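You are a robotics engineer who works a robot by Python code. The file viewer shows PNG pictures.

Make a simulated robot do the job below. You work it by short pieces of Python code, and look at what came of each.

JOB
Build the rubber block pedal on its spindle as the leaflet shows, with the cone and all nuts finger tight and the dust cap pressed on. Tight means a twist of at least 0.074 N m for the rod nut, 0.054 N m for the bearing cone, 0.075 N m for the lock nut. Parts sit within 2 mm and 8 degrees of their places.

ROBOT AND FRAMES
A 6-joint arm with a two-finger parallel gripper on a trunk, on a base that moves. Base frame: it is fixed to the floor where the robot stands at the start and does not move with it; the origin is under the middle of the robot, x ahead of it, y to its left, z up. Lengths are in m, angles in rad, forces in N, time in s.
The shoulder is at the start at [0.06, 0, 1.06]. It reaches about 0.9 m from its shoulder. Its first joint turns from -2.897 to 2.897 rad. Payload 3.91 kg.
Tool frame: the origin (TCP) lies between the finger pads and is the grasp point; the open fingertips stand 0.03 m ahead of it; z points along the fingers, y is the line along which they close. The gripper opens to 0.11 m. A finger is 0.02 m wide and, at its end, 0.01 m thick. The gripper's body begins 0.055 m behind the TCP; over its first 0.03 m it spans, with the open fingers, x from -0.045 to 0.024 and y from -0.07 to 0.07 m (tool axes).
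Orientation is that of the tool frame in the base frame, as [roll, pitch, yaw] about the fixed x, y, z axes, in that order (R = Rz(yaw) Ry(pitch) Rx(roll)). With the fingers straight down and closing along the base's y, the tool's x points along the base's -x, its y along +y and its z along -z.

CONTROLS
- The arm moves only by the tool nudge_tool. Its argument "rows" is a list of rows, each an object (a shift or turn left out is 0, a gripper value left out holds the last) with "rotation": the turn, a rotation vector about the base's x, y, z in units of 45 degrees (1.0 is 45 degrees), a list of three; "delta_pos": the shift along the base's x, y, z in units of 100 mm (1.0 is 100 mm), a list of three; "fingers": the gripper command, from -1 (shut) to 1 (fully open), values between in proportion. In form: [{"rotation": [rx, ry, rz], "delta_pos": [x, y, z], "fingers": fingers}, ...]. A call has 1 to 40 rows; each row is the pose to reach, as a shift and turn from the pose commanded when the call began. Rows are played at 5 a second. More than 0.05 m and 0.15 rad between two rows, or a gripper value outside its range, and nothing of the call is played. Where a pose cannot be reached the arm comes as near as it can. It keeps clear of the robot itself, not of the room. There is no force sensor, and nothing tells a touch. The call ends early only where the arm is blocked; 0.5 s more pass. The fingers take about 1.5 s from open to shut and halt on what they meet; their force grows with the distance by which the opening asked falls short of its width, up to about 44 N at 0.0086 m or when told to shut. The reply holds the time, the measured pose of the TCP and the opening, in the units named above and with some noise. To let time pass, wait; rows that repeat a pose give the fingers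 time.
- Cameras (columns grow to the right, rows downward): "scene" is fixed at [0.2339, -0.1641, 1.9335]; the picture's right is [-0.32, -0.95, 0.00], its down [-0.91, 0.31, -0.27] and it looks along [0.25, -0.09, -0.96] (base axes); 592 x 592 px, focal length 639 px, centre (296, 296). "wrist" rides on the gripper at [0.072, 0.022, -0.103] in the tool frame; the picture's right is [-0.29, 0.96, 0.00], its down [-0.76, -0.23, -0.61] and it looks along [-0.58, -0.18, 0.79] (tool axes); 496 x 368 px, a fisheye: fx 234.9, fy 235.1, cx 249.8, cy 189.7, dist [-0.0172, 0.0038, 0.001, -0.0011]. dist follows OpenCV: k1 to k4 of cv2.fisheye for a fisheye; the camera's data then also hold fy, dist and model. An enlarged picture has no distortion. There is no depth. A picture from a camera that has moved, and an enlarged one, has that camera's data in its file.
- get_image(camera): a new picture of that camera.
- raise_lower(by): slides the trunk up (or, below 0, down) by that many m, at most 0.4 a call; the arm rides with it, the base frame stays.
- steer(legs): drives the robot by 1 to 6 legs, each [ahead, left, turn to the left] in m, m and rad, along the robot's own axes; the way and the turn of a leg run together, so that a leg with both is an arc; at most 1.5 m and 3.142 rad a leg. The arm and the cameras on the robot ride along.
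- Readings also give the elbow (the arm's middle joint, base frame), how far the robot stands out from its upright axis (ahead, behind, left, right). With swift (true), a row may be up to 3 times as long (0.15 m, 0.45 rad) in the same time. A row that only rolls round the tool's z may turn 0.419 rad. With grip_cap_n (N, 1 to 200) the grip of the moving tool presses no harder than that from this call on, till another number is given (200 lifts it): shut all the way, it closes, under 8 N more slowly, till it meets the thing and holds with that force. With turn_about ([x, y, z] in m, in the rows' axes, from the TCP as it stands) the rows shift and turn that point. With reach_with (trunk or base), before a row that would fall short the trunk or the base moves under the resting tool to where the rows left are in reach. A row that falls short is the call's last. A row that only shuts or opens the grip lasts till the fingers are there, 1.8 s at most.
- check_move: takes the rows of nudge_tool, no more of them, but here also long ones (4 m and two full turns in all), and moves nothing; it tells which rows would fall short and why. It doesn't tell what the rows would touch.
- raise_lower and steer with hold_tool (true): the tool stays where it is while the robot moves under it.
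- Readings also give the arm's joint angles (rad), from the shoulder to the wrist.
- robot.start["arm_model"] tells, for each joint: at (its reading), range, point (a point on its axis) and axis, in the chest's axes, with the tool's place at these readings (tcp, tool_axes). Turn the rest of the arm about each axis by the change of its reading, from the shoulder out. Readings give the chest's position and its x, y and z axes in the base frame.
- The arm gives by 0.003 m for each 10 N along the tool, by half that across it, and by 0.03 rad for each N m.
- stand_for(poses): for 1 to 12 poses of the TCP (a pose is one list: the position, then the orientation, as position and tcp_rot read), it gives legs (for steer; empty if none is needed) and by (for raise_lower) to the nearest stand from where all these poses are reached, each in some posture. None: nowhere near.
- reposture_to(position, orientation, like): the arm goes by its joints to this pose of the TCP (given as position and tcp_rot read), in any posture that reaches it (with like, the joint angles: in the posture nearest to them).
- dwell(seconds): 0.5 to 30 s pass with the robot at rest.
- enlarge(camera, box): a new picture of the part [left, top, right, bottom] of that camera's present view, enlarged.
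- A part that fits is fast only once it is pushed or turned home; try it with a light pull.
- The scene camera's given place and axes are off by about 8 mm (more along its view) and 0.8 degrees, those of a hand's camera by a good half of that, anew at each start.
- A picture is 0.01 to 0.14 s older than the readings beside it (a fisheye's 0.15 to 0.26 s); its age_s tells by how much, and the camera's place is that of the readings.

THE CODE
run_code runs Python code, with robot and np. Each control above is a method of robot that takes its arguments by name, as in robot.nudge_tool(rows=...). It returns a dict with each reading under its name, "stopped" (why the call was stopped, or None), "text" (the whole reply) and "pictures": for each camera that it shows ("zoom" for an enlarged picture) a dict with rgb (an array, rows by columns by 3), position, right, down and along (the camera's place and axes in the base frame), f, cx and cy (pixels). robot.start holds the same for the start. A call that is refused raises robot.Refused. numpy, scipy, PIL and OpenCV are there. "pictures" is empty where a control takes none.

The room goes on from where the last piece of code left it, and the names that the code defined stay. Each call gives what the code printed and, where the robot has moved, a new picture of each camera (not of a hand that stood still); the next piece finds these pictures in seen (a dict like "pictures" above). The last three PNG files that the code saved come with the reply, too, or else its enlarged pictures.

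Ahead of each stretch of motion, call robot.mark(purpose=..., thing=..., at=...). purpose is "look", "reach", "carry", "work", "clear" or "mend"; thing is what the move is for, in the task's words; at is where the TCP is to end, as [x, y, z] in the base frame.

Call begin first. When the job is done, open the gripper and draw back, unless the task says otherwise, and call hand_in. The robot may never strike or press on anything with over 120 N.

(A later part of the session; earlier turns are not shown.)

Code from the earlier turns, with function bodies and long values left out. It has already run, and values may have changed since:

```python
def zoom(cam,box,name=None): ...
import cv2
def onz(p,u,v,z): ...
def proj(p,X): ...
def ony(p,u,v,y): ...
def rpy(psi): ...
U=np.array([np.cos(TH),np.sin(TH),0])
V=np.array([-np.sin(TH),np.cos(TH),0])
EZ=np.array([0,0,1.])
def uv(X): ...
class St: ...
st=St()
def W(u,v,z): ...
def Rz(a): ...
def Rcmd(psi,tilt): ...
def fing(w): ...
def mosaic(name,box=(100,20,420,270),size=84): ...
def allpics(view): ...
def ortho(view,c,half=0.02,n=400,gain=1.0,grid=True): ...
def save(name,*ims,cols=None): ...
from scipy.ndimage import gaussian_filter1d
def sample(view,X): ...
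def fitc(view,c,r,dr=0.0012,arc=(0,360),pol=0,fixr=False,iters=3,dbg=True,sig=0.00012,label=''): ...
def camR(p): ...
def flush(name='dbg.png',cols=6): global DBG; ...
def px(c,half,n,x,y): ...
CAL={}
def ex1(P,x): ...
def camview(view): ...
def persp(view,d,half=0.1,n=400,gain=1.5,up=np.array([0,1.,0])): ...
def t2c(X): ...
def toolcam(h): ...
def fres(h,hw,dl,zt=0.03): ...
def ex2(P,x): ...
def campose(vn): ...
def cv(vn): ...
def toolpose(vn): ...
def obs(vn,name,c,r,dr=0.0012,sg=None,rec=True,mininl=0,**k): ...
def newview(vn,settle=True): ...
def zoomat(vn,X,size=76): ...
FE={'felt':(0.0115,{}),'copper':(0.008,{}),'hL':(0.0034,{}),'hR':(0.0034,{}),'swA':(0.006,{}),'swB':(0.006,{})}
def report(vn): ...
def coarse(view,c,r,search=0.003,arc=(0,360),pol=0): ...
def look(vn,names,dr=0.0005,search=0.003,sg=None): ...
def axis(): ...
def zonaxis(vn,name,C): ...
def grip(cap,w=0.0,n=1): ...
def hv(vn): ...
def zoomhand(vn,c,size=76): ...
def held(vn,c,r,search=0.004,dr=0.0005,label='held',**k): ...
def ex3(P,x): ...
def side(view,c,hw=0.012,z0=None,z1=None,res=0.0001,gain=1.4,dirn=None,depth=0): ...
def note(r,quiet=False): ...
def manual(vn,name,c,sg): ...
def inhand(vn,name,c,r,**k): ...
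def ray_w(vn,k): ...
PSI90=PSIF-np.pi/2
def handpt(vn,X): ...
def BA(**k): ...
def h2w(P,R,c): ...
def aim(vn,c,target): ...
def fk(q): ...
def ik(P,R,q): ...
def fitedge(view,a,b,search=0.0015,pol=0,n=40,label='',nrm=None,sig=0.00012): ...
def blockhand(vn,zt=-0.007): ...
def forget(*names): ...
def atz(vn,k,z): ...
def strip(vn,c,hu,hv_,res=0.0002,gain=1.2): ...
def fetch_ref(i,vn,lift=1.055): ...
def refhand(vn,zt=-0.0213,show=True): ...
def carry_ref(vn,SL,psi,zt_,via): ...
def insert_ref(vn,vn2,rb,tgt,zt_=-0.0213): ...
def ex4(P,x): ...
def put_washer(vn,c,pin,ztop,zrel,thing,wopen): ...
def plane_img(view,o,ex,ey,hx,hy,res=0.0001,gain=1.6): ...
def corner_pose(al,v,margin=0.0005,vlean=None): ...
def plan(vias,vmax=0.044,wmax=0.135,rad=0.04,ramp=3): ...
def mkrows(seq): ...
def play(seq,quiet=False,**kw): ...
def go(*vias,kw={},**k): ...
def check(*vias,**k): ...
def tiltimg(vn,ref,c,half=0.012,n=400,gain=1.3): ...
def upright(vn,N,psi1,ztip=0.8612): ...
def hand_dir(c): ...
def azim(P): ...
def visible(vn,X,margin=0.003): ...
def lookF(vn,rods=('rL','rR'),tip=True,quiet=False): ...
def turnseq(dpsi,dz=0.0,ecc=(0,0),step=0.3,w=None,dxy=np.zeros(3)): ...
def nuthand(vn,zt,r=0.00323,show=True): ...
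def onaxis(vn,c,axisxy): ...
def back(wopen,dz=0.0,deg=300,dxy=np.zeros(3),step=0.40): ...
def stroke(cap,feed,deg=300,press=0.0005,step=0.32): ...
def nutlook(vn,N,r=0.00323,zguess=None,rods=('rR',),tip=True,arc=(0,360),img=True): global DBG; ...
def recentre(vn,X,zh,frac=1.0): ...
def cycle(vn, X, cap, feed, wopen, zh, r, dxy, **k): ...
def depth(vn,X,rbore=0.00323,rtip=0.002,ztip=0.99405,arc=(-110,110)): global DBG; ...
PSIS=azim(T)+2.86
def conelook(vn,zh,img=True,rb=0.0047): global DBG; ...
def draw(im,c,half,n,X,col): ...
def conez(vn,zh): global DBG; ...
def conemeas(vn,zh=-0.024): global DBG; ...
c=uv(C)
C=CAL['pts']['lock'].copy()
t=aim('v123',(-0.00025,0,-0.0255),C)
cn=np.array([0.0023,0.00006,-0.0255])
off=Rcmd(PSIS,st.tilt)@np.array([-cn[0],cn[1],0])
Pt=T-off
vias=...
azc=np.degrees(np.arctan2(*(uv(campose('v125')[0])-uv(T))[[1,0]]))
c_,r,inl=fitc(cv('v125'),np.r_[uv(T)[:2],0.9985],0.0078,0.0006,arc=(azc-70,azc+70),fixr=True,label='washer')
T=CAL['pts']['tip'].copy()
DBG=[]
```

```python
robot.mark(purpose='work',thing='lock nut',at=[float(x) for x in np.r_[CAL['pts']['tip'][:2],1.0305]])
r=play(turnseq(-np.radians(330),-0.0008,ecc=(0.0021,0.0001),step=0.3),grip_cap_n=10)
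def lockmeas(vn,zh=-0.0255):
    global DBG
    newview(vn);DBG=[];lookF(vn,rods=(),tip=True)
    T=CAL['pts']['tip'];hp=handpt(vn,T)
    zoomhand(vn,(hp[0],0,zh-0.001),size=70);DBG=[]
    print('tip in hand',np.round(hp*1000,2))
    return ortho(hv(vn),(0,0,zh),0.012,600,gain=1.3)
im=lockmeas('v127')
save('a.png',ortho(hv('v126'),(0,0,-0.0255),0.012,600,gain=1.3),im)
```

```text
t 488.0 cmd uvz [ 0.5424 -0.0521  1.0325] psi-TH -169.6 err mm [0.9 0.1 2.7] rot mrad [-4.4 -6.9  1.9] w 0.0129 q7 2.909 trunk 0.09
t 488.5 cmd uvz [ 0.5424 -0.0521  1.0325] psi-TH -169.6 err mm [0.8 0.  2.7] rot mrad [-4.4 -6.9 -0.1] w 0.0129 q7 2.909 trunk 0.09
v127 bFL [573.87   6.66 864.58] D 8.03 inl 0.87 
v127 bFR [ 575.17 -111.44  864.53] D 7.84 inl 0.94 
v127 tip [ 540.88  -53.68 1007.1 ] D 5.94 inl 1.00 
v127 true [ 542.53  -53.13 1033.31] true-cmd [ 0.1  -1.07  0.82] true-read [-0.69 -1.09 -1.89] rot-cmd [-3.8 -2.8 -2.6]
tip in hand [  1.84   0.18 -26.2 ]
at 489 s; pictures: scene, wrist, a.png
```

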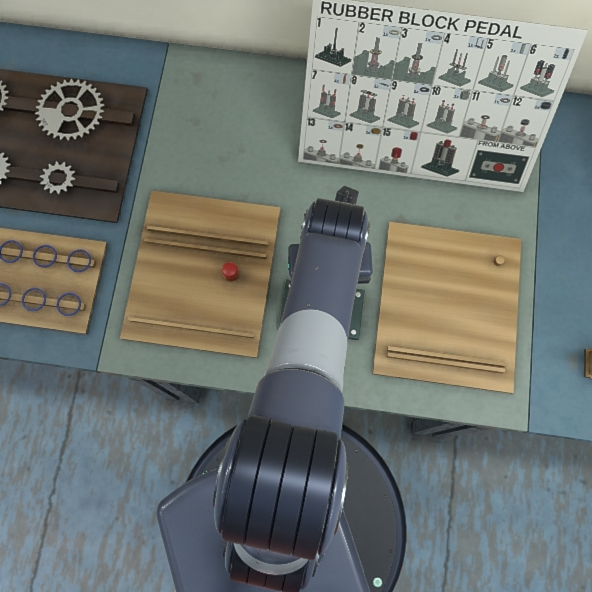

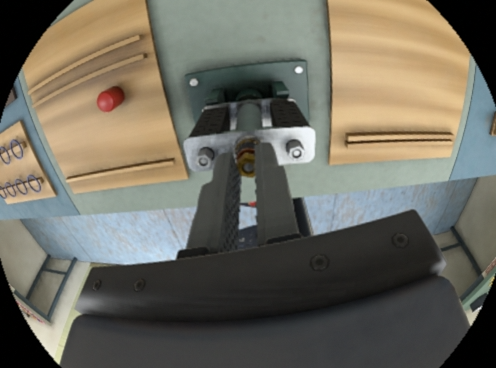

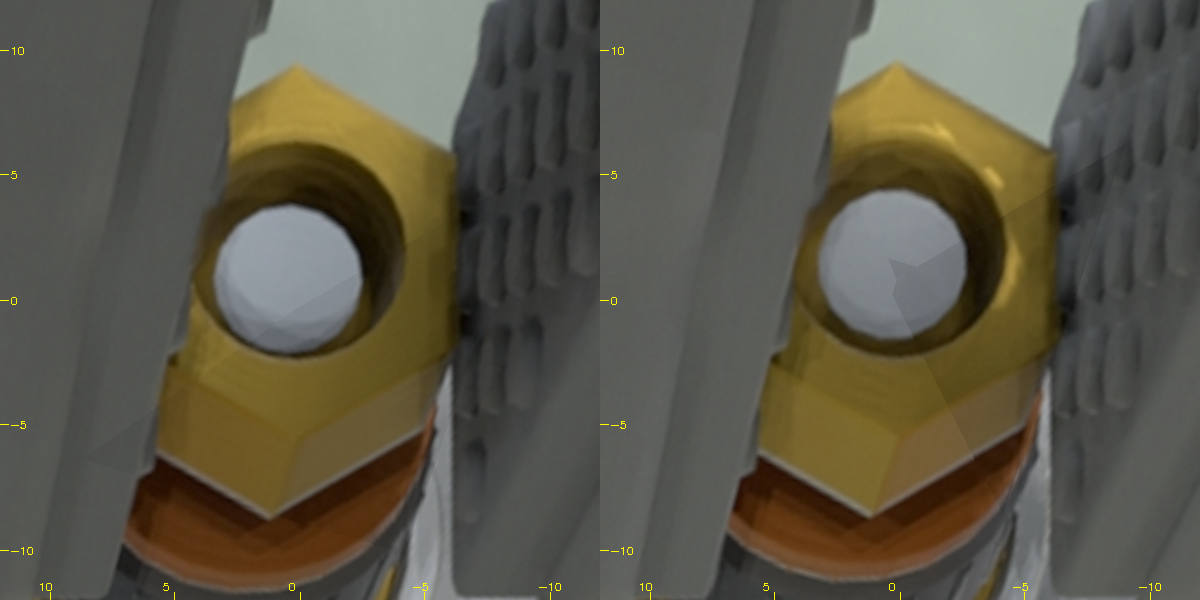

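```python
T=uv(CAL['pts']['tip'])
ims=[];ims2=[]
for v in('v112','v114','v115','v116','v117','v127'):
    im=ortho(cv(v),T,0.004,240,gain=1.0,grid=False).astype(float);im=np.clip((im-im.mean())*3+128,0,255).astype(np.uint8);ims.append(im)
    # thread unrolled on the cylinder
    az=np.radians(np.linspace(-50,80,240));zs=np.linspace(1.005,0.998,240)
    X=W(T[0],T[1],0)[None,None]+0.004*(np.cos(az)[None,:,None]*U-np.sin(az)[None,:,None]*V)+zs[:,None,None]*EZ
    im=sample(cv(v),X).mean(2);im=im-cv2.GaussianBlur(im,(0,0),sigmaX=0.1,sigmaY=20);im=np.clip(im*8+128,0,255).astype(np.uint8);ims2.append(np.dstack([im]*3))
    # polygon phase of the tip
    a=np.radians(np.arange(0,360,1.0));rs=np.arange(0.0026,0.0034,0.00001)
    X=W(*T)[None,None]+rs[None,:,None]*(np.cos(a)[:,None,None]*U+np.sin(a)[:,None,None]*V)
    g=np.linalg.norm(gaussian_filter1d(sample(cv(v),X),8,axis=1,order=1),axis=2);rr=rs[g.argmax(1)]*1000;rr=rr-gaussian_filter1d(rr,12,mode='wrap');rr=np.clip(rr,-0.06,0.06)
    F=np.fft.rfft(rr);k=10+np.abs(F[10:30]).argmax();print(v,k,'amp %.3f'%(np.abs(F[k])/180),'phase deg %.1f'%(-np.degrees(np.angle(F[k]))/k))
save('a.png',*ims,*ims2,cols=6)
```

```text
v112 16 amp 0.020 phase deg 1.9
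v114 17 amp 0.011 phase deg 1.8
v115 16 amp 0.019 phase deg 1.0
v116 16 amp 0.021 phase deg 2.0
v117 16 amp 0.022 phase deg 2.2
v127 16 amp 0.021 phase deg 0.6
at 489 s; pictures: a.png
```

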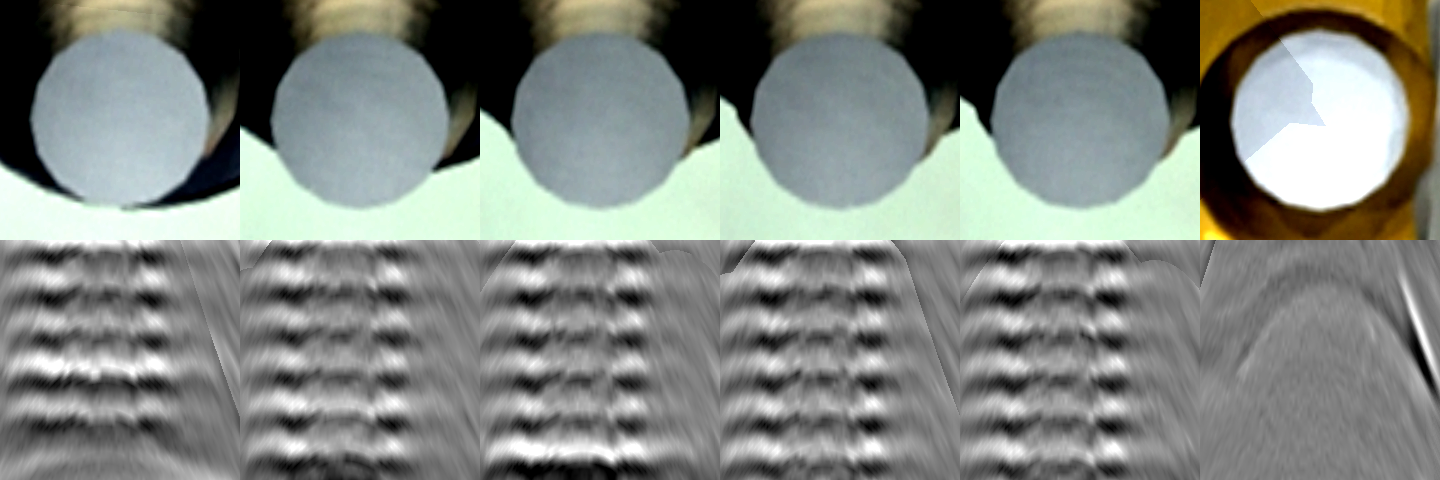

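```python
def lockz(vn):
    T=CAL['pts']['tip'];P,R=toolpose(vn)
    # top of the nut: strongest bore edge along the axis (far and side arcs)
    zs=np.arange(1.0035,1.0095,0.00003)
    az=np.radians(np.r_[np.linspace(150,300,60)]);D=np.array([h2w(P,R,(np.cos(a),np.sin(a),0))-P for a in az]);D[:,2]=0
    X=np.r_[T[:2],0][None,None]+0.00438*D[:,None,:]+zs[None,:,None]*EZ
    g=np.linalg.norm(gaussian_filter1d(gaussian_filter1d(sample(cv(vn),X),1.5,axis=0),4,axis=1,order=1),axis=2)
    m=np.sqrt(g).mean(0);m[:5]=0;m[-5:]=0
    pk=[i for i in range(1,len(m)-1) if m[i]>m[i-1] and m[i]>=m[i+1]];pk=sorted(pk,key=lambda i:-m[i])[:3]
    print(vn,'bore edge z',[(round(zs[i]*1000,2),round(m[i],2)) for i in pk])
lockz('v126');lockz('v127')
d=hand_dir((0.0020,0.00015,0))
play([(st.P+0.0004*EZ,st.psi,0.0205)],quiet=True)
play([(st.P+d,st.psi+0.05,0.0205)]+turnseq(np.radians(300),0.0003,step=0.40,w=0.0205)[1:] if False else turnseq(np.radians(300),0.0003,step=0.40,w=0.0205,dxy=d),quiet=True)
stroke(11,0.00083,press=0.0004)
im1=lockmeas('v128');lockz('v128')
save('a.png',ortho(hv('v127'),(0,0,-0.0255),0.012,600,gain=1.3),im1)
```

```text
v126 bore edge z [(np.float64(1009.17), np.float32(1.77)), (np.float64(1006.59), np.float32(0.39)), (np.float64(1005.39), np.float32(0.38))]
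v127 bore edge z [(np.float64(1008.27), np.float32(1.7)), (np.float64(1009.32), np.float32(0.96)), (np.float64(1008.84), np.float32(0.78))]
t 497.7 cmd uvz [ 0.5405 -0.0526  1.032 ] psi-TH -169.6 err mm [ 1.1 -1.   1.1] rot mrad [-1.9  1.7 -3.1] w 0.0126 q7 2.908 trunk 0.09
t 498.2 cmd uvz [ 0.5405 -0.0526  1.032 ] psi-TH -169.6 err mm [ 1.2 -1.   1.1] rot mrad [ 0.2  2.1 -3.1] w 0.0126 q7 2.908 trunk 0.09
v128 bFL [574.16   6.34 864.58] D 8.01 inl 0.90 
v128 bFR [ 575.49 -111.64  864.54] D 7.81 inl 0.94 
v128 tip [ 540.69  -53.75 1007.1 ] D 5.96 inl 1.00 
v128 true [ 539.86  -53.66 1032.19] true-cmd [-0.62 -1.08  0.23] true-read [-1.8  -0.04 -0.91] rot-cmd [-1.5  3.5 -4.9]
tip in hand [ -1.03   0.21 -25.09]
v128 bore edge z [(np.float64(1007.34), np.float32(1.56)), (np.float64(1009.32), np.float32(0.77)), (np.float64(1008.63), np.float32(0.59))]
at 498 s; pictures: scene, wrist, a.png
```

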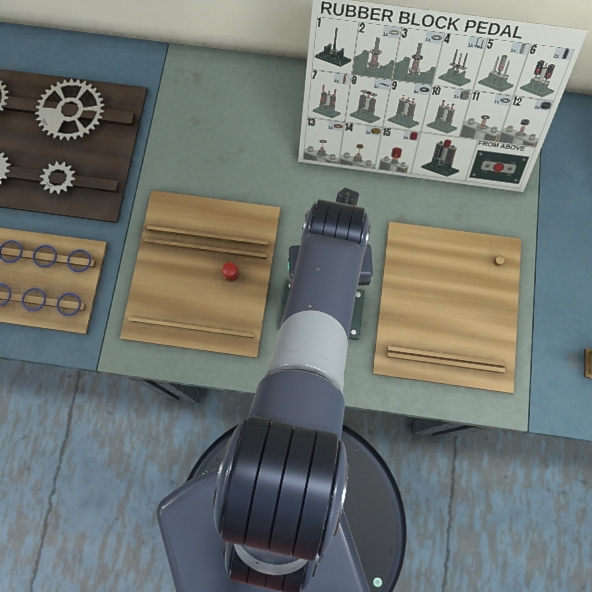

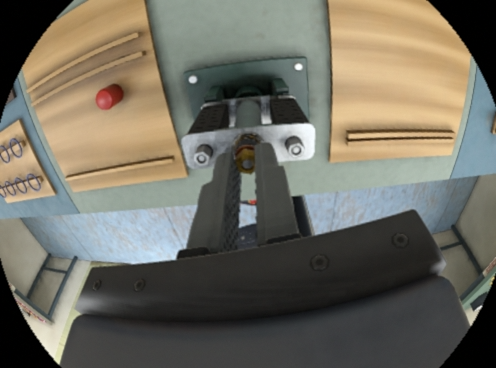

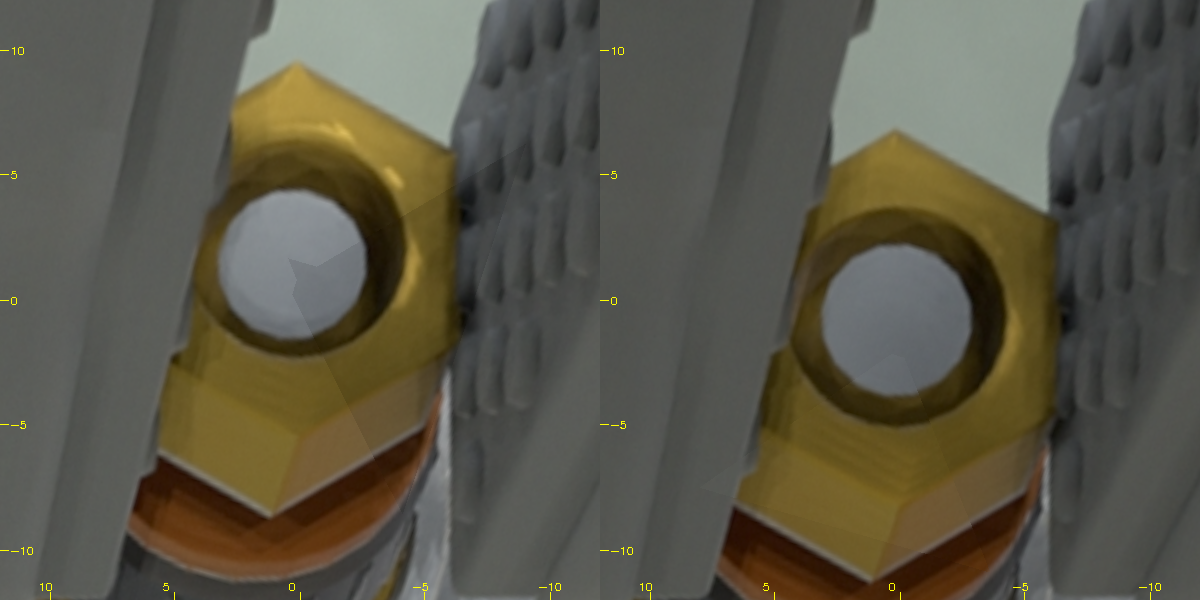

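```python
back(0.0205,dz=0.0004,dxy=hand_dir((-0.0004,0.0,0)))
stroke(11,0.00083,press=0.0004)
im1=lockmeas('v129');lockz('v129')
back(0.0205,dz=0.0004)
stroke(11,0.00083,press=0.0004)
im2=lockmeas('v130');lockz('v130')
save('a.png',im1,im2)
```

```text
t 507.3 cmd uvz [ 0.5409 -0.0525  1.0311] psi-TH -169.6 err mm [ 0.3 -1.1  1.5] rot mrad [-4.5 -0.8 -3.1] w 0.0126 q7 2.913 trunk 0.09
t 507.8 cmd uvz [ 0.5409 -0.0525  1.0311] psi-TH -169.6 err mm [ 0.4 -1.1  1.5] rot mrad [-4.7  0.2 -3.1] w 0.0126 q7 2.913 trunk 0.09
v129 bFL [574.96   5.86 864.58] D 8.02 inl 0.84 
v129 bFR [ 576.36 -112.25  864.54] D 7.83 inl 0.94 
v129 tip [ 540.73  -53.78 1007.09] D 5.97 inl 1.00 
v129 true [ 539.3   -53.71 1032.05] true-cmd [-1.58 -1.2   0.92] true-read [-2.   -0.13 -0.55] rot-cmd [-5.5  2.8 -5. ]
tip in hand [ -1.59   0.16 -24.95]
v129 bore edge z [(np.float64(1006.56), np.float32(1.61)), (np.float64(1009.23), np.float32(0.79)), (np.float64(1008.15), np.float32(0.79))]
t 516.8 cmd uvz [ 0.5409 -0.0525  1.0303] psi-TH -169.6 err mm [-0.8  0.1  1.4] rot mrad [-5.1 -3.  -4.1] w 0.0125 q7 2.911 trunk 0.09
t 517.3 cmd uvz [ 0.5409 -0.0525  1.0303] psi-TH -169.6 err mm [-0.8  0.1  1.4] rot mrad [-5.1 -3.  -2.1] w 0.0125 q7 2.909 trunk 0.09
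v130 bFL [574.48   6.3  864.58] D 8.02 inl 0.86 
v130 bFR [ 576.17 -111.43  864.54] D 7.82 inl 0.94 
v130 tip [ 540.72  -53.67 1007.08] D 5.94 inl 1.00 
v130 true [ 539.89  -53.57 1030.44] true-cmd [-0.99 -1.07  0.14] true-read [-0.16 -1.15 -1.26] rot-cmd [-5.2 -0.  -1.8]
tip in hand [ -0.93   0.2  -23.35]
v130 bore edge z [(np.float64(1005.69), np.float32(1.54)), (np.float64(1007.67), np.float32(0.74)), (np.float64(1008.21), np.float32(0.73))]
at 517 s; pictures: scene, wrist, a.png
```

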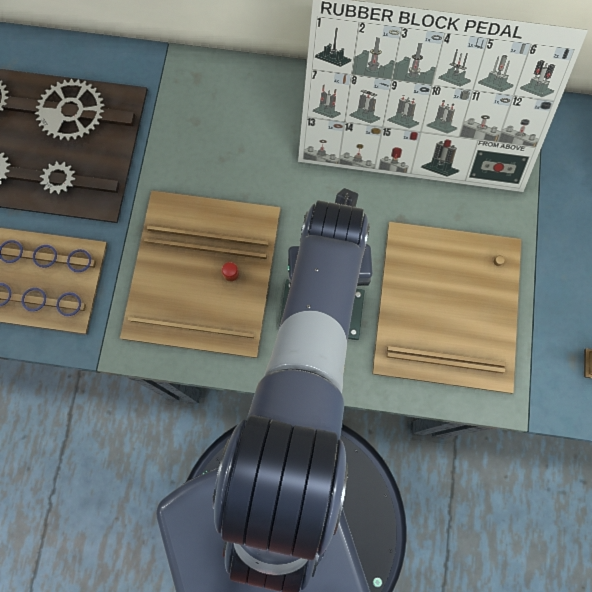

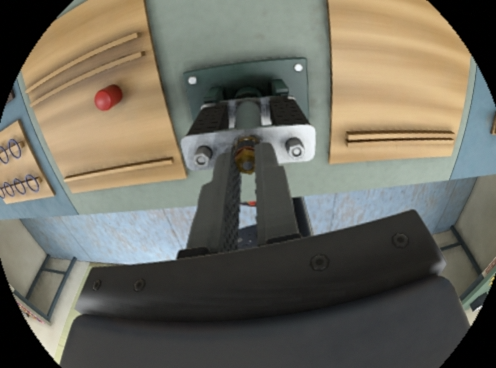

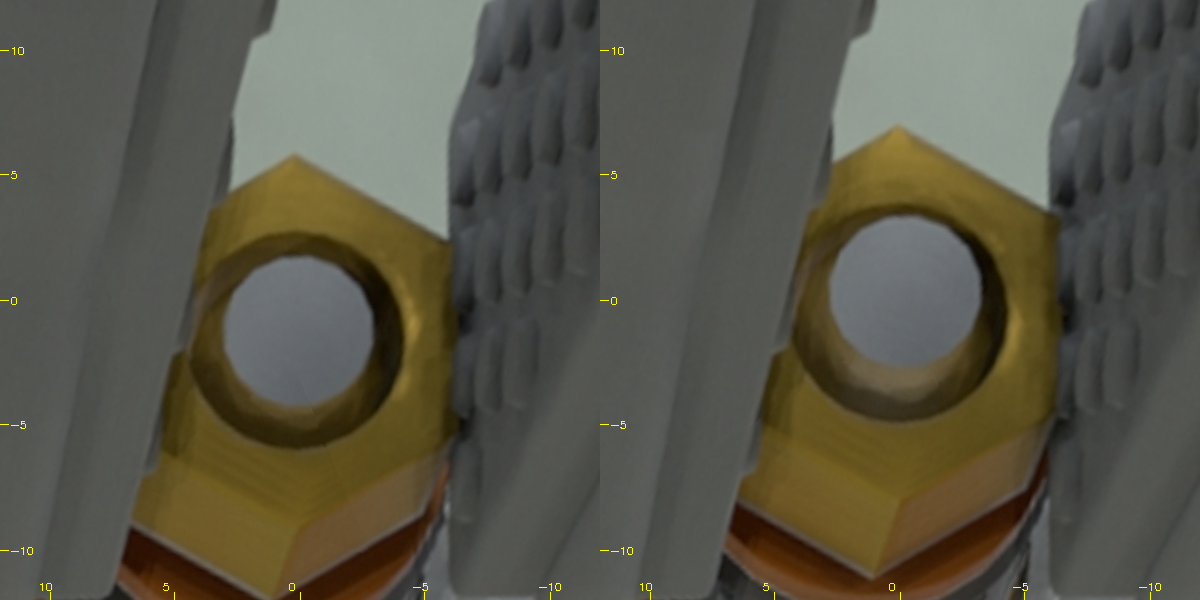

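```python
back(0.0205,dz=0.0004,dxy=hand_dir((-0.0004,0.0,0)))
stroke(17,0.0005,deg=250,press=0.0003,step=0.28)
im1=lockmeas('v131');lockz('v131')
save('a.png',im2,im1)
```

```text
t 526.2 cmd uvz [ 0.5413 -0.0524  1.0299] psi-TH -119.6 err mm [0.7 0.8 1.1] rot mrad [-1.2 -0.  -2.8] w 0.0135 q7 2.037 trunk 0.09
t 526.7 cmd uvz [ 0.5413 -0.0524  1.0299] psi-TH -119.6 err mm [0.7 0.8 1.1] rot mrad [-1.2 -0.  -2.8] w 0.0139 q7 2.035 trunk 0.09
v131 bFL [573.32   5.64 864.57] D 7.87 inl 0.80 
v131 bFR [ 574.82 -112.51  864.52] D 7.85 inl 1.00 
v131 bNL [505.42   4.85 864.56] D 8.11 inl 0.97 
v131 tip [ 540.59  -53.64 1007.09] D 5.95 inl 1.00 
v131 true [ 541.17  -52.89 1030.44] true-cmd [-0.1  -0.46  0.54] true-read [-0.84 -1.24 -0.56] rot-cmd [-4.9  1.8 -1. ]
tip in hand [  0.77   0.09 -23.35]
v131 bore edge z [(np.float64(1005.06), np.float32(2.0)), (np.float64(1005.51), np.float32(1.95)), (np.float64(1006.2), np.float32(1.45))]
at 527 s; pictures: scene, wrist, a.png
```

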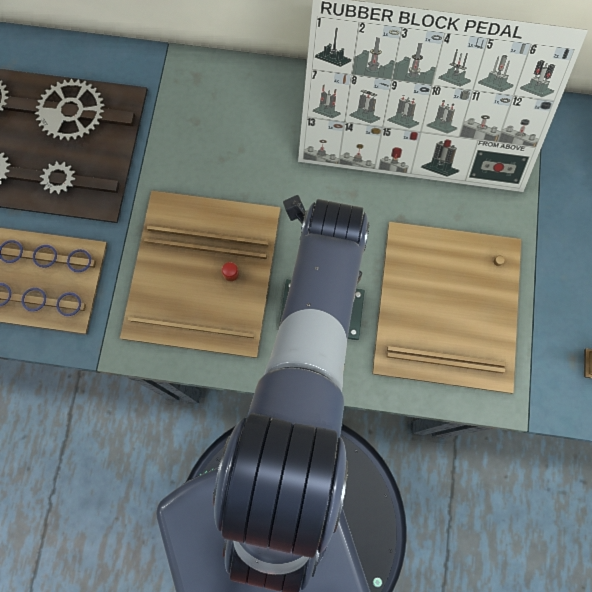

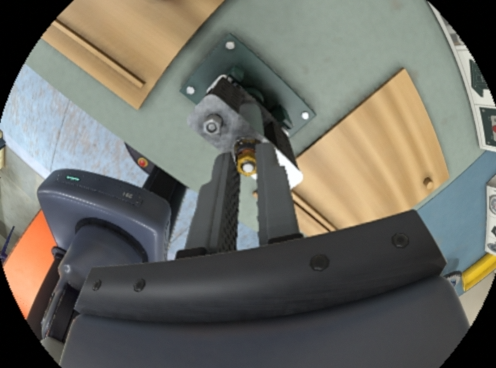

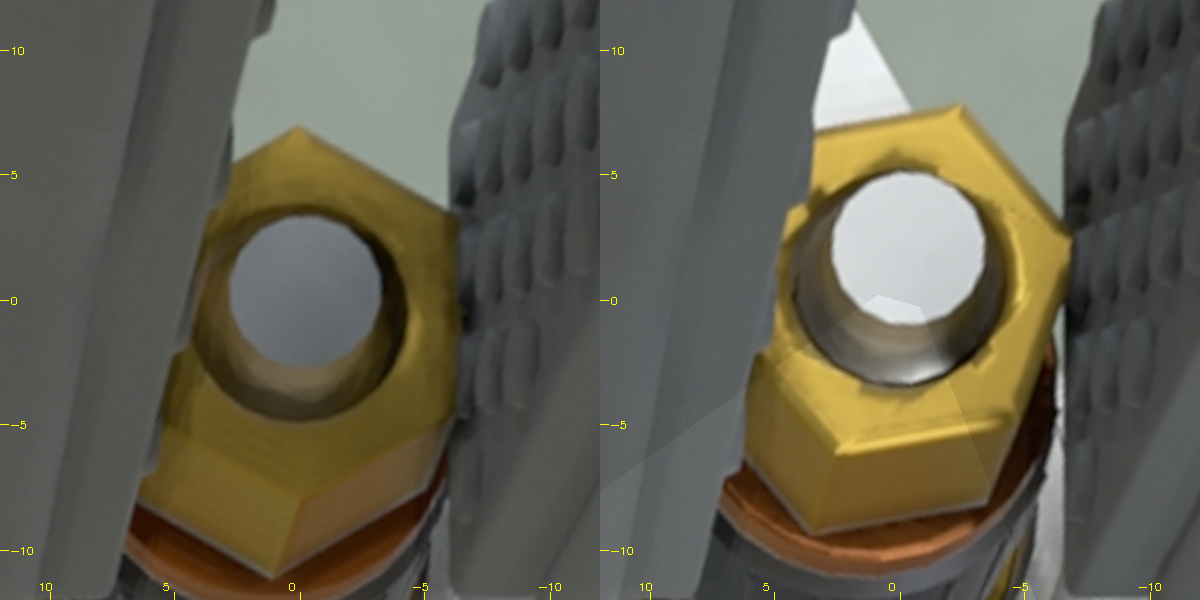

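```python
DBG=[]
res={}
for vn in ['scene','v3b','v69','v89','v90','v105','v106']:
    v=cv(vn);p=uv(campose(vn)[0]) if vn!='scene' else uv(CAL['poses']['scene'][0])
    c0=np.array([0.5805,0.1140,0.8835])
    az=np.degrees(np.arctan2(p[1]-c0[1],p[0]-c0[0]))
    c=coarse(v,c0,0.0125,0.004,arc=(az+90,az+270))
    c,r,inl=fitc(v,c,0.0125,0.0006,label=vn+' top');print(vn,'cam',np.round(p*1000),'top',np.round(c*1000,2),'D %.2f inl %.2f'%(r*2000,inl))
    res[vn]=(p,c,r)
flush('a.png',cols=7)
save('b.png',*[side(cv(vn),(0.5805,0.114),hw=0.022,z0=0.845,z1=0.900,res=0.00015,gain=1.3) for vn in['v69','v89','v105','v106']])
```

```text
scene cam [ 272.  -45. 1945.] top [581.15 115.6  883.5 ] D 24.60 inl 0.66
v3b cam [ 511.  196. 1070.] top [581.36 114.06 883.5 ] D 24.75 inl 0.80
v69 cam [ 662.  110. 1024.] top [578.85 115.25 883.5 ] D 24.76 inl 0.80
v89 cam [ 610.  192. 1005.] top [579.8  113.48 883.5 ] D 25.10 inl 0.69
v90 cam [504. 190. 986.] top [582.29 113.66 883.5 ] D 24.92 inl 0.62
v105 cam [ 517.  195. 1004.] top [581.92 112.93 883.5 ] D 25.17 inl 0.61
v106 cam [517. 195. 986.] top [582.17 113.35 883.5 ] D 25.16 inl 0.70
at 527 s; pictures: a.png, b.png
```

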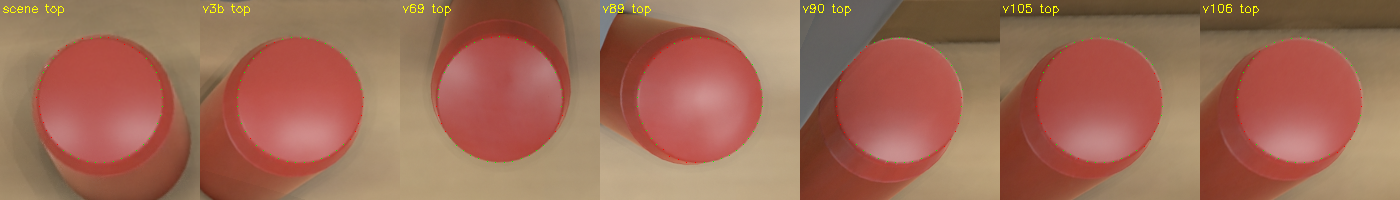

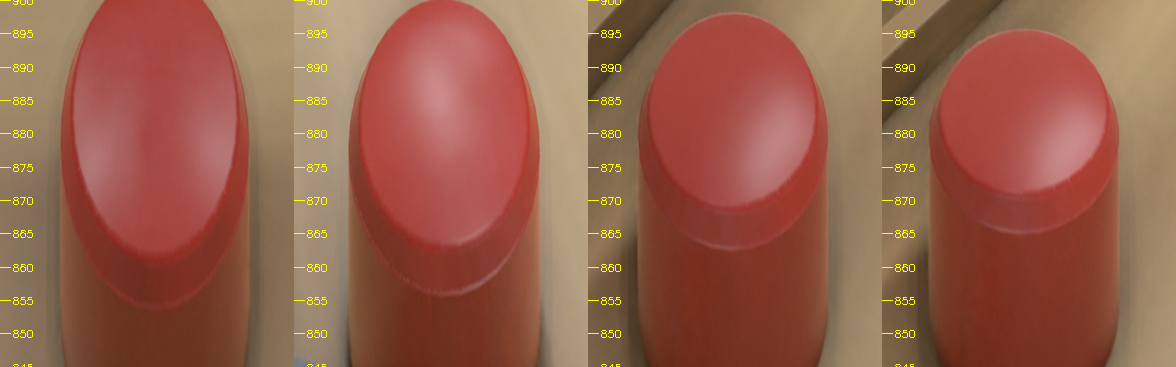

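```python
for vn,(p,c,r) in res.items(): manual(vn,'cap',c,0.001)
CAL['pts']['cap']=W(0.5805,0.1148,0.8853);BA();C=CAL['pts']['cap'].copy();print('cap rim',np.round(uv(C)*1000,2))
c0=uv(C);DBG=[]
for vn in ['v69','v89','v105','v106']:
    v=cv(vn);p=uv(campose(vn)[0]);az=np.degrees(np.arctan2(p[1]-c0[1],p[0]-c0[0]))
    c,r,inl=fitc(v,c0,0.0122,0.0004,label=vn+' top');print(vn,'top',np.round(c*1000,2),'D %.2f inl %.2f'%(r*2000,inl))
    c,r,inl=fitc(v,np.r_[c0[:2],0.8574],0.014,0.001,arc=(az-75,az+75),label=vn+' bottom');print(vn,'bottom',np.round(c*1000,2),'D %.2f inl %.2f'%(r*2000,inl))
    c,r,inl=fitc(v,np.r_[c0[:2],c0[2]-0.003],0.014,0.0008,arc=(az-100,az+100),label=vn+' sh');print(vn,'shoulder',np.round(c*1000,2),'D %.2f inl %.2f'%(r*2000,inl))
flush('a.png',cols=6)
```

```text
cap rim [580.42 115.17 886.09]
v69 top [580.39 115.16 886.09] D 24.31 inl 0.79
v69 bottom [580.2  115.15 857.4 ] D 28.01 inl 0.83
v69 shoulder [580.8  115.12 883.09] D 27.79 inl 1.00
v89 top [580.44 115.16 886.09] D 24.56 inl 0.69
v89 bottom [580.62 115.35 857.4 ] D 27.31 inl 0.50
v89 shoulder [580.56 115.41 883.09] D 27.84 inl 0.81
v105 top [580.44 115.13 886.09] D 24.53 inl 0.63
v105 bottom [580.66 114.7  857.4 ] D 28.15 inl 0.86
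v105 shoulder [580.09 115.38 883.09] D 27.86 inl 0.98
v106 top [580.42 115.17 886.09] D 24.54 inl 0.71
v106 bottom [580.62 114.72 857.4 ] D 28.13 inl 0.87
v106 shoulder [579.99 115.48 883.09] D 27.88 inl 0.92
at 527 s; pictures: a.png
```

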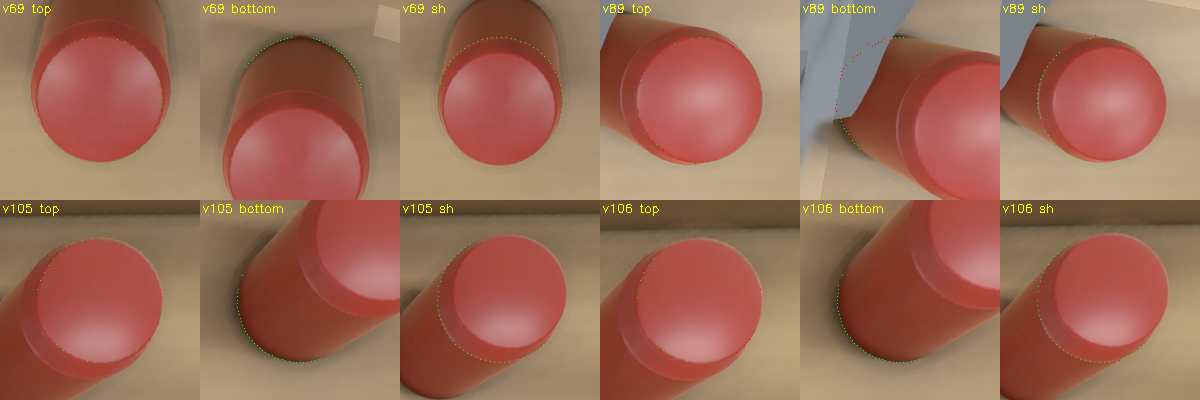

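```python
robot.mark(purpose='clear',thing='lock nut',at=[float(x) for x in np.r_[st.P[:2],1.06]])
play([(st.P.copy(),st.psi,0.022)],quiet=True)
C=CAL['pts']['cap'].copy()
robot.mark(purpose='reach',thing='dust cap',at=[float(x) for x in np.r_[C[:2],0.899]])
vias=[(np.r_[st.P[:2],1.066],None,0.024),(W(0.574,0.085,1.052),st.psi+0.35,0.040),(np.r_[C[:2],0.975],PSI90,None),(np.r_[C[:2],0.926],PSI90,None)]
print(check(*vias,rad=[0.02,0.05,0.03]))
go(*vias,rad=[0.02,0.05,0.03])
newview('v132');DBG=[]
zoomat('v132',C-0.008*EZ,size=100)
c=coarse(cv('v132'),uv(C),0.01225,0.004)
obs('v132','cap',c,0.01225,dr=0.0004,sg=0.0006)
BA();report('v132');C=CAL['pts']['cap'].copy();print('cap',np.round(uv(C)*1000,2),'in hand',np.round(handpt('v132',C)*1000,2))
az=np.degrees(np.arctan2(*(uv(campose('v132')[0])-uv(C))[[1,0]]))
c,r,inl=fitc(cv('v132'),np.r_[uv(C)[:2],0.8576],0.014,0.001,arc=(az-70,az+70),fixr=True,label='bottom');print('bottom',np.round(c*1000,2),inl)
save('a.png',*[cv2.resize(d,(400,400)) for d in DBG],cv2.resize(zoom('scene',[296,260,356,320])['rgb'],(400,400)));DBG=[]
```

```text
every row is in reach
t 529.7 cmd uvz [0.5804 0.1152 0.926 ] psi-TH -89.3 err mm [2.  0.1 1.6] rot mrad [-6.   0.5 -1.8] w 0.0404 q7 1.916 trunk 0.09
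t 530.2 cmd uvz [0.5804 0.1152 0.926 ] psi-TH -89.3 err mm [ 2.2 -0.   1.9] rot mrad [-2.   0.4 -4.8] w 0.0404 q7 1.916 trunk 0.09
v132 cap [581.56 115.7  886.09] D 24.26 inl 0.76 
v132 true [581.74 114.68 925.33] true-cmd [ 1.33 -0.49 -0.67] true-read [-0.83 -0.46 -2.57] rot-cmd [-5.1 -1.  -4.4]
cap [580.46 115.17 886.05] in hand [ -0.71  -1.32 -39.27]
bottom [580.44 114.87 857.6 ] 0.7666666666666667
at 530 s; pictures: scene, wrist, a.png
```

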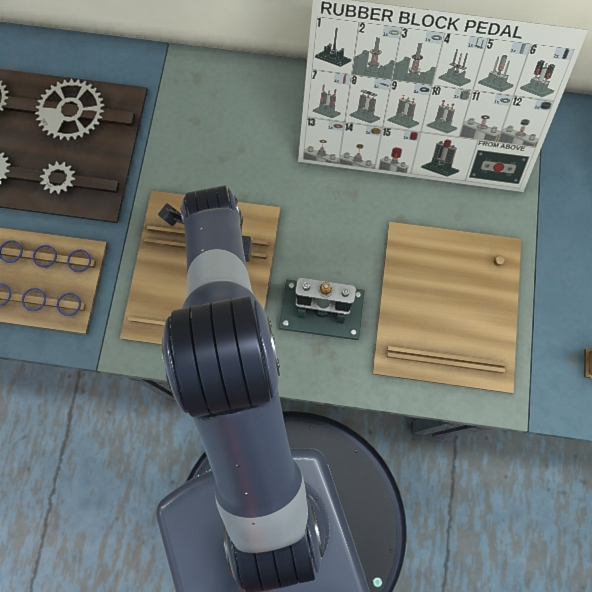

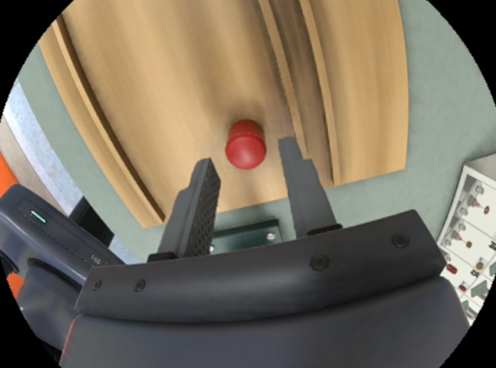

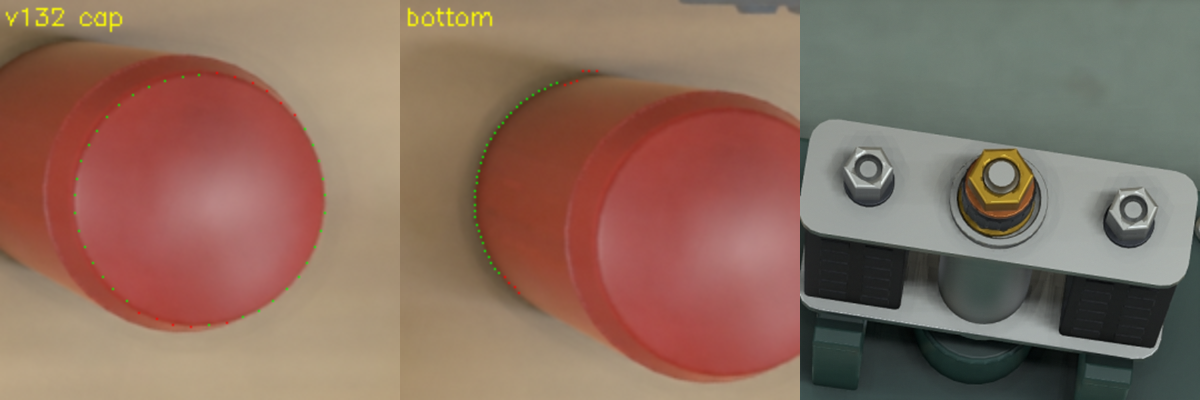

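```python
C=CAL['pts']['cap'].copy()
t1=aim('v132',(0,0,-0.013),C);t0=np.r_[C[:2],C[2]+0.013];t=0.6*t1+0.4*t0;print(np.round(uv(t)*1000,2))
go((t+0.018*EZ,None,0.040),(t,None,0.035),vmax=0.009,rad=0.004,ramp=2)
grip(25)
newview('v133')
def capin(vn,zr=-0.013,img=True):
    global DBG
    zoomhand(vn,(0,0,zr-0.008),size=100);zoomhand(vn,(0,0,zr),size=76);zoomhand(vn,(-0.012,-0.002,zr-0.0283),size=66);DBG=[]
    c1,r1=held(vn,(0,0,zr),0.01225,search=0.003,dr=0.0004,label='rim')
    c2,r2=held(vn,(c1[0],c1[1],zr-0.0037),0.01395,search=0.001,dr=0.0004,label='shoulder',arc=(135,235),fixr=True)
    c3,r3=held(vn,(c1[0],c1[1],zr-0.0284),0.014,search=0.0015,dr=0.0004,label='bottom',arc=(140,225),fixr=True)
    if img: save('a.png',ortho(hv(vn),(-0.005,0,zr),0.026,400,gain=1.2),*[cv2.resize(d,(400,400)) for d in DBG])
    DBG=[];return c1,c2,c3
o=capin('v133')
```

```text
[579.65 115.51 899.45]
t 531.7 cmd uvz [0.5797 0.1155 0.8995] psi-TH -89.3 err mm [ 2.3  0.9 -0.6] rot mrad [-0.   2.6 -2.8] w 0.0349 q7 1.911 trunk 0.09
t 532.8 cmd uvz [0.5797 0.1155 0.8995] psi-TH -89.3 err mm [ 1.7  0.5 -0.3] rot mrad [-4.   1.6 -1.8] w 0.027 q7 1.915 trunk 0.09
t 533.3 cmd uvz [0.5797 0.1155 0.8995] psi-TH -89.3 err mm [ 2.   0.3 -0.3] rot mrad [-2.   3.6 -1.8] w 0.027 q7 1.915 trunk 0.09
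rim [  0.82   0.11 -13.  ] D 24.47 inl 0.62
shoulder [  1.     0.02 -16.7 ] D 27.90 inl 0.82
bottom [  0.93   0.23 -41.4 ] D 28.00 inl 0.97
at 533 s; pictures: scene, wrist, a.png
```

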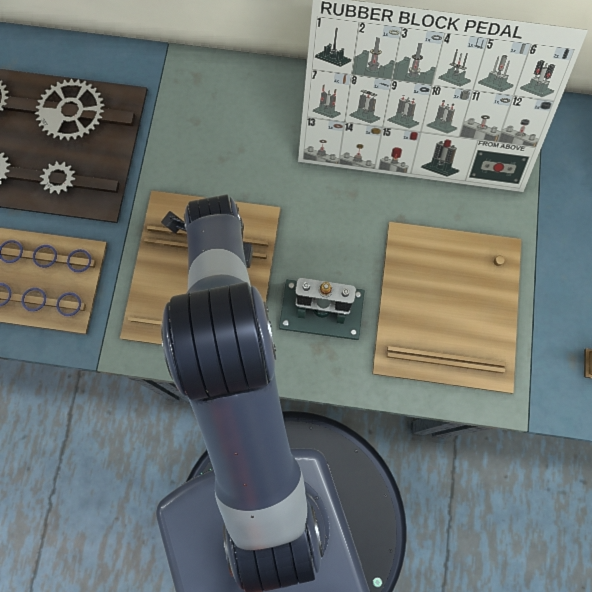

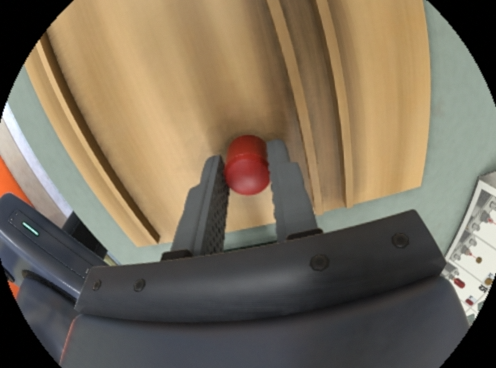

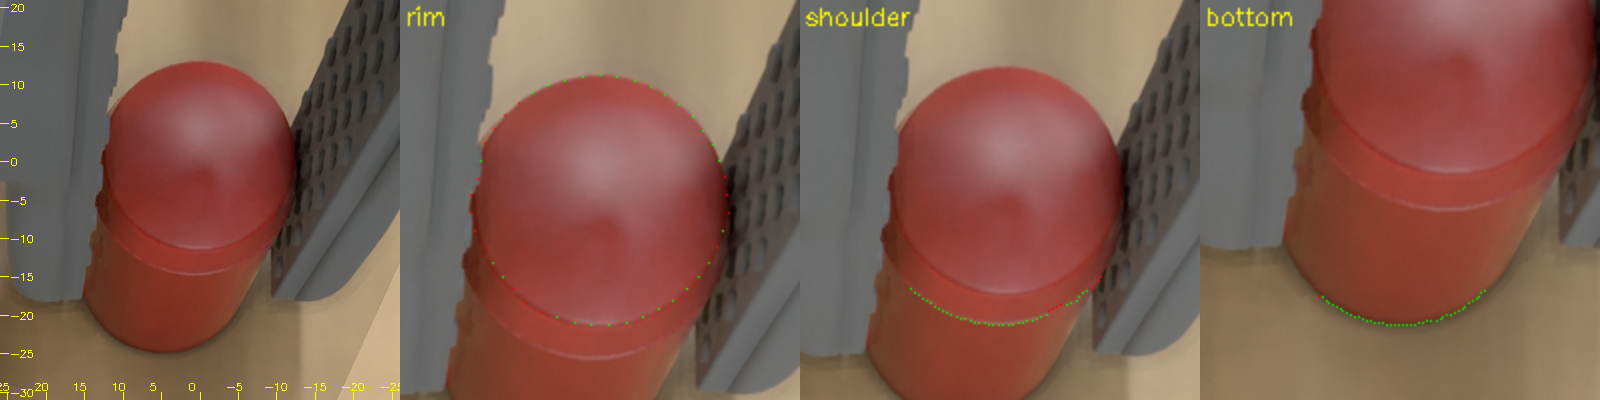

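```python
T=CAL['pts']['tip'].copy()
Pt=T-hand_dir((0.001,0.00005,0))
vias=[(np.r_[st.P[:2],0.99],None,None),(W(0.571,0.075,1.078),None,None),(np.r_[Pt[:2],1.078],None,None),(np.r_[Pt[:2],1.057],None,None)]
print(check(*vias,rad=[0.04,0.04,0.016]))
robot.mark(purpose='carry',thing='dust cap',at=[float(x) for x in np.r_[Pt[:2],1.0255]])
go(*vias,rad=[0.04,0.04,0.016])
newview('v134');DBG=[]
FE['rL']=(0.002,{'fixr':True})
forget('rL','rR');lookF('v134',rods=('rL',),tip=False);flush('b.png')
print('tip in hand',np.round(handpt('v134',T)*1000,2))
o=capin('v134')
```

```text
every row is in reach
t 536.0 cmd uvz [ 0.5408 -0.0527  1.057 ] psi-TH -89.3 err mm [-0.   0.2  1.1] rot mrad [-4.   3.6 -1.8] w 0.027 q7 1.51 trunk 0.09
t 536.5 cmd uvz [ 0.5408 -0.0527  1.057 ] psi-TH -89.3 err mm [0.4 0.3 1. ] rot mrad [-4.   3.6 -1.8] w 0.027 q7 1.51 trunk 0.09
v134 bFL [574.63   5.44 864.56] D 7.84 inl 0.80 
v134 bFR [ 576.13 -112.93  864.51] D 7.84 inl 1.00 
v134 bNL [506.51   4.54 864.54] D 7.95 inl 0.83 
v134 rL [541.12 -23.22 994.05] D 4.00 inl 1.00 
v134 true [ 540.82  -53.07 1057.56] true-cmd [ 0.06 -0.36  0.56] true-read [-0.34 -0.66 -0.44] rot-cmd [-5.3  3.2 -3.5]
rL [541.12 -23.22 994.05]
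tip in hand [  0.37   0.16 -50.47]
rim [  0.7    0.19 -13.  ] D 24.82 inl 0.58
shoulder [  1.02   0.03 -16.7 ] D 27.90 inl 0.59
bottom [  0.95   0.12 -41.4 ] D 28.00 inl 0.96
at 536 s; pictures: scene, wrist, b.png, a.png
```

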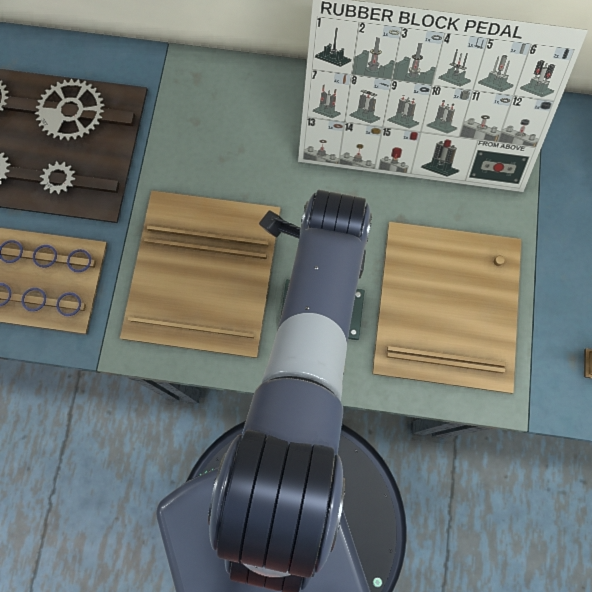

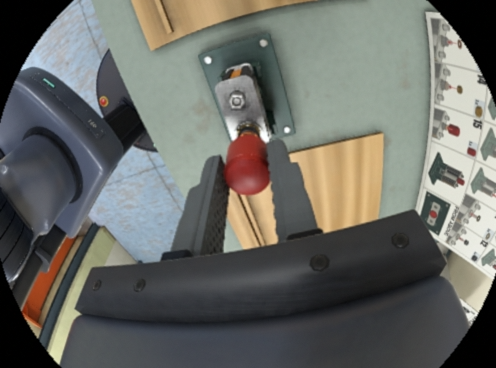

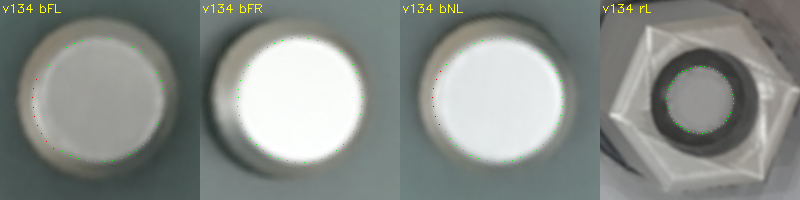

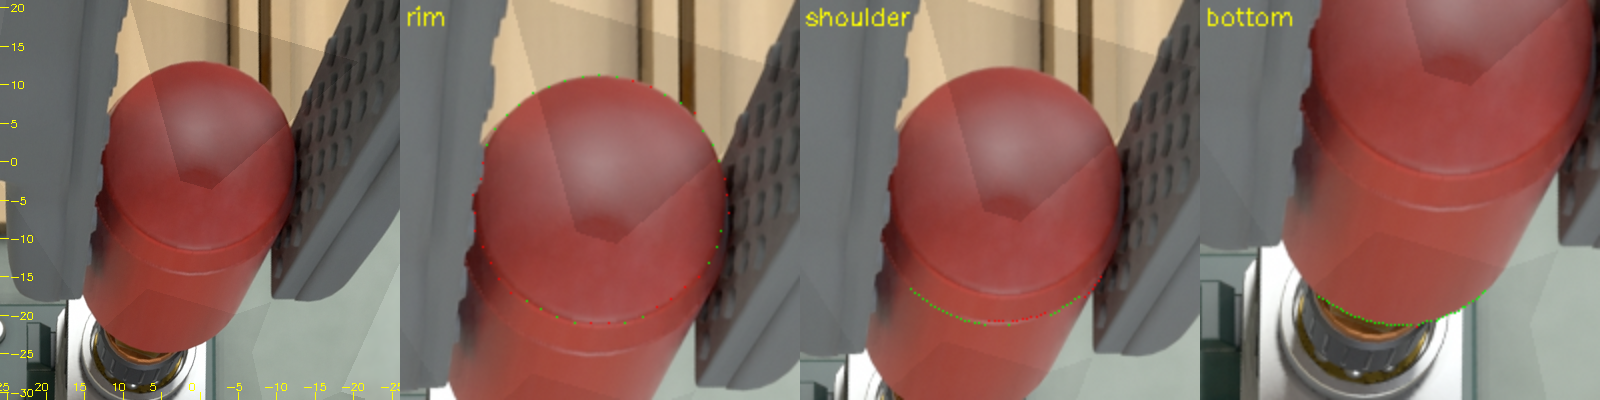

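```python
T=CAL['pts']['tip'].copy()
cb=(0.0010,0.0001,-0.0415)
t=aim('v134',cb,np.r_[T[:2],0.9895]);print(np.round(uv(t)*1000,2))
go((t+0.018*EZ,None,None),(t,None,None),vmax=0.006,rad=0.002,ramp=2)
newview('v135');DBG=[]
lookF('v135',rods=('rL',),tip=False);DBG=[]
print('cup axis in hand',np.round(handpt('v135',np.r_[T[:2],0.987])*1000,2))
o=capin('v135')
```

```text
[ 540.8   -52.14 1030.44]
t 538.1 cmd uvz [ 0.5408 -0.0521  1.0304] psi-TH -89.3 err mm [-0.1  0.3  0.6] rot mrad [-4.   3.6 -1.8] w 0.027 q7 1.513 trunk 0.09
t 538.6 cmd uvz [ 0.5408 -0.0521  1.0304] psi-TH -89.3 err mm [-0.1  0.3  0.8] rot mrad [-4.   3.6 -1.8] w 0.027 q7 1.513 trunk 0.09
v135 bFL [573.37   4.38 864.56] D 7.87 inl 0.77 
v135 bFR [ 574.75 -114.35  864.52] D 7.85 inl 1.00 
v135 bNL [505.06   3.58 864.55] D 8.00 inl 0.83 
v135 rL [541.12 -23.08 994.05] D 4.00 inl 0.93 
v135 true [ 539.39  -52.03 1031.06] true-cmd [-1.41  0.11  0.62] true-read [-1.27 -0.15 -0.14] rot-cmd [-5.8  3.4 -3.7]
rL [541.11 -23.16 994.05]
cup axis in hand [  1.45   1.58 -44.06]
rim [  0.73   0.17 -13.  ] D 24.79 inl 0.50
shoulder [  1.01   0.02 -16.7 ] D 27.90 inl 0.72
bottom [  0.95   0.09 -41.4 ] D 28.00 inl 1.00
at 539 s; pictures: scene, wrist, a.png
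```

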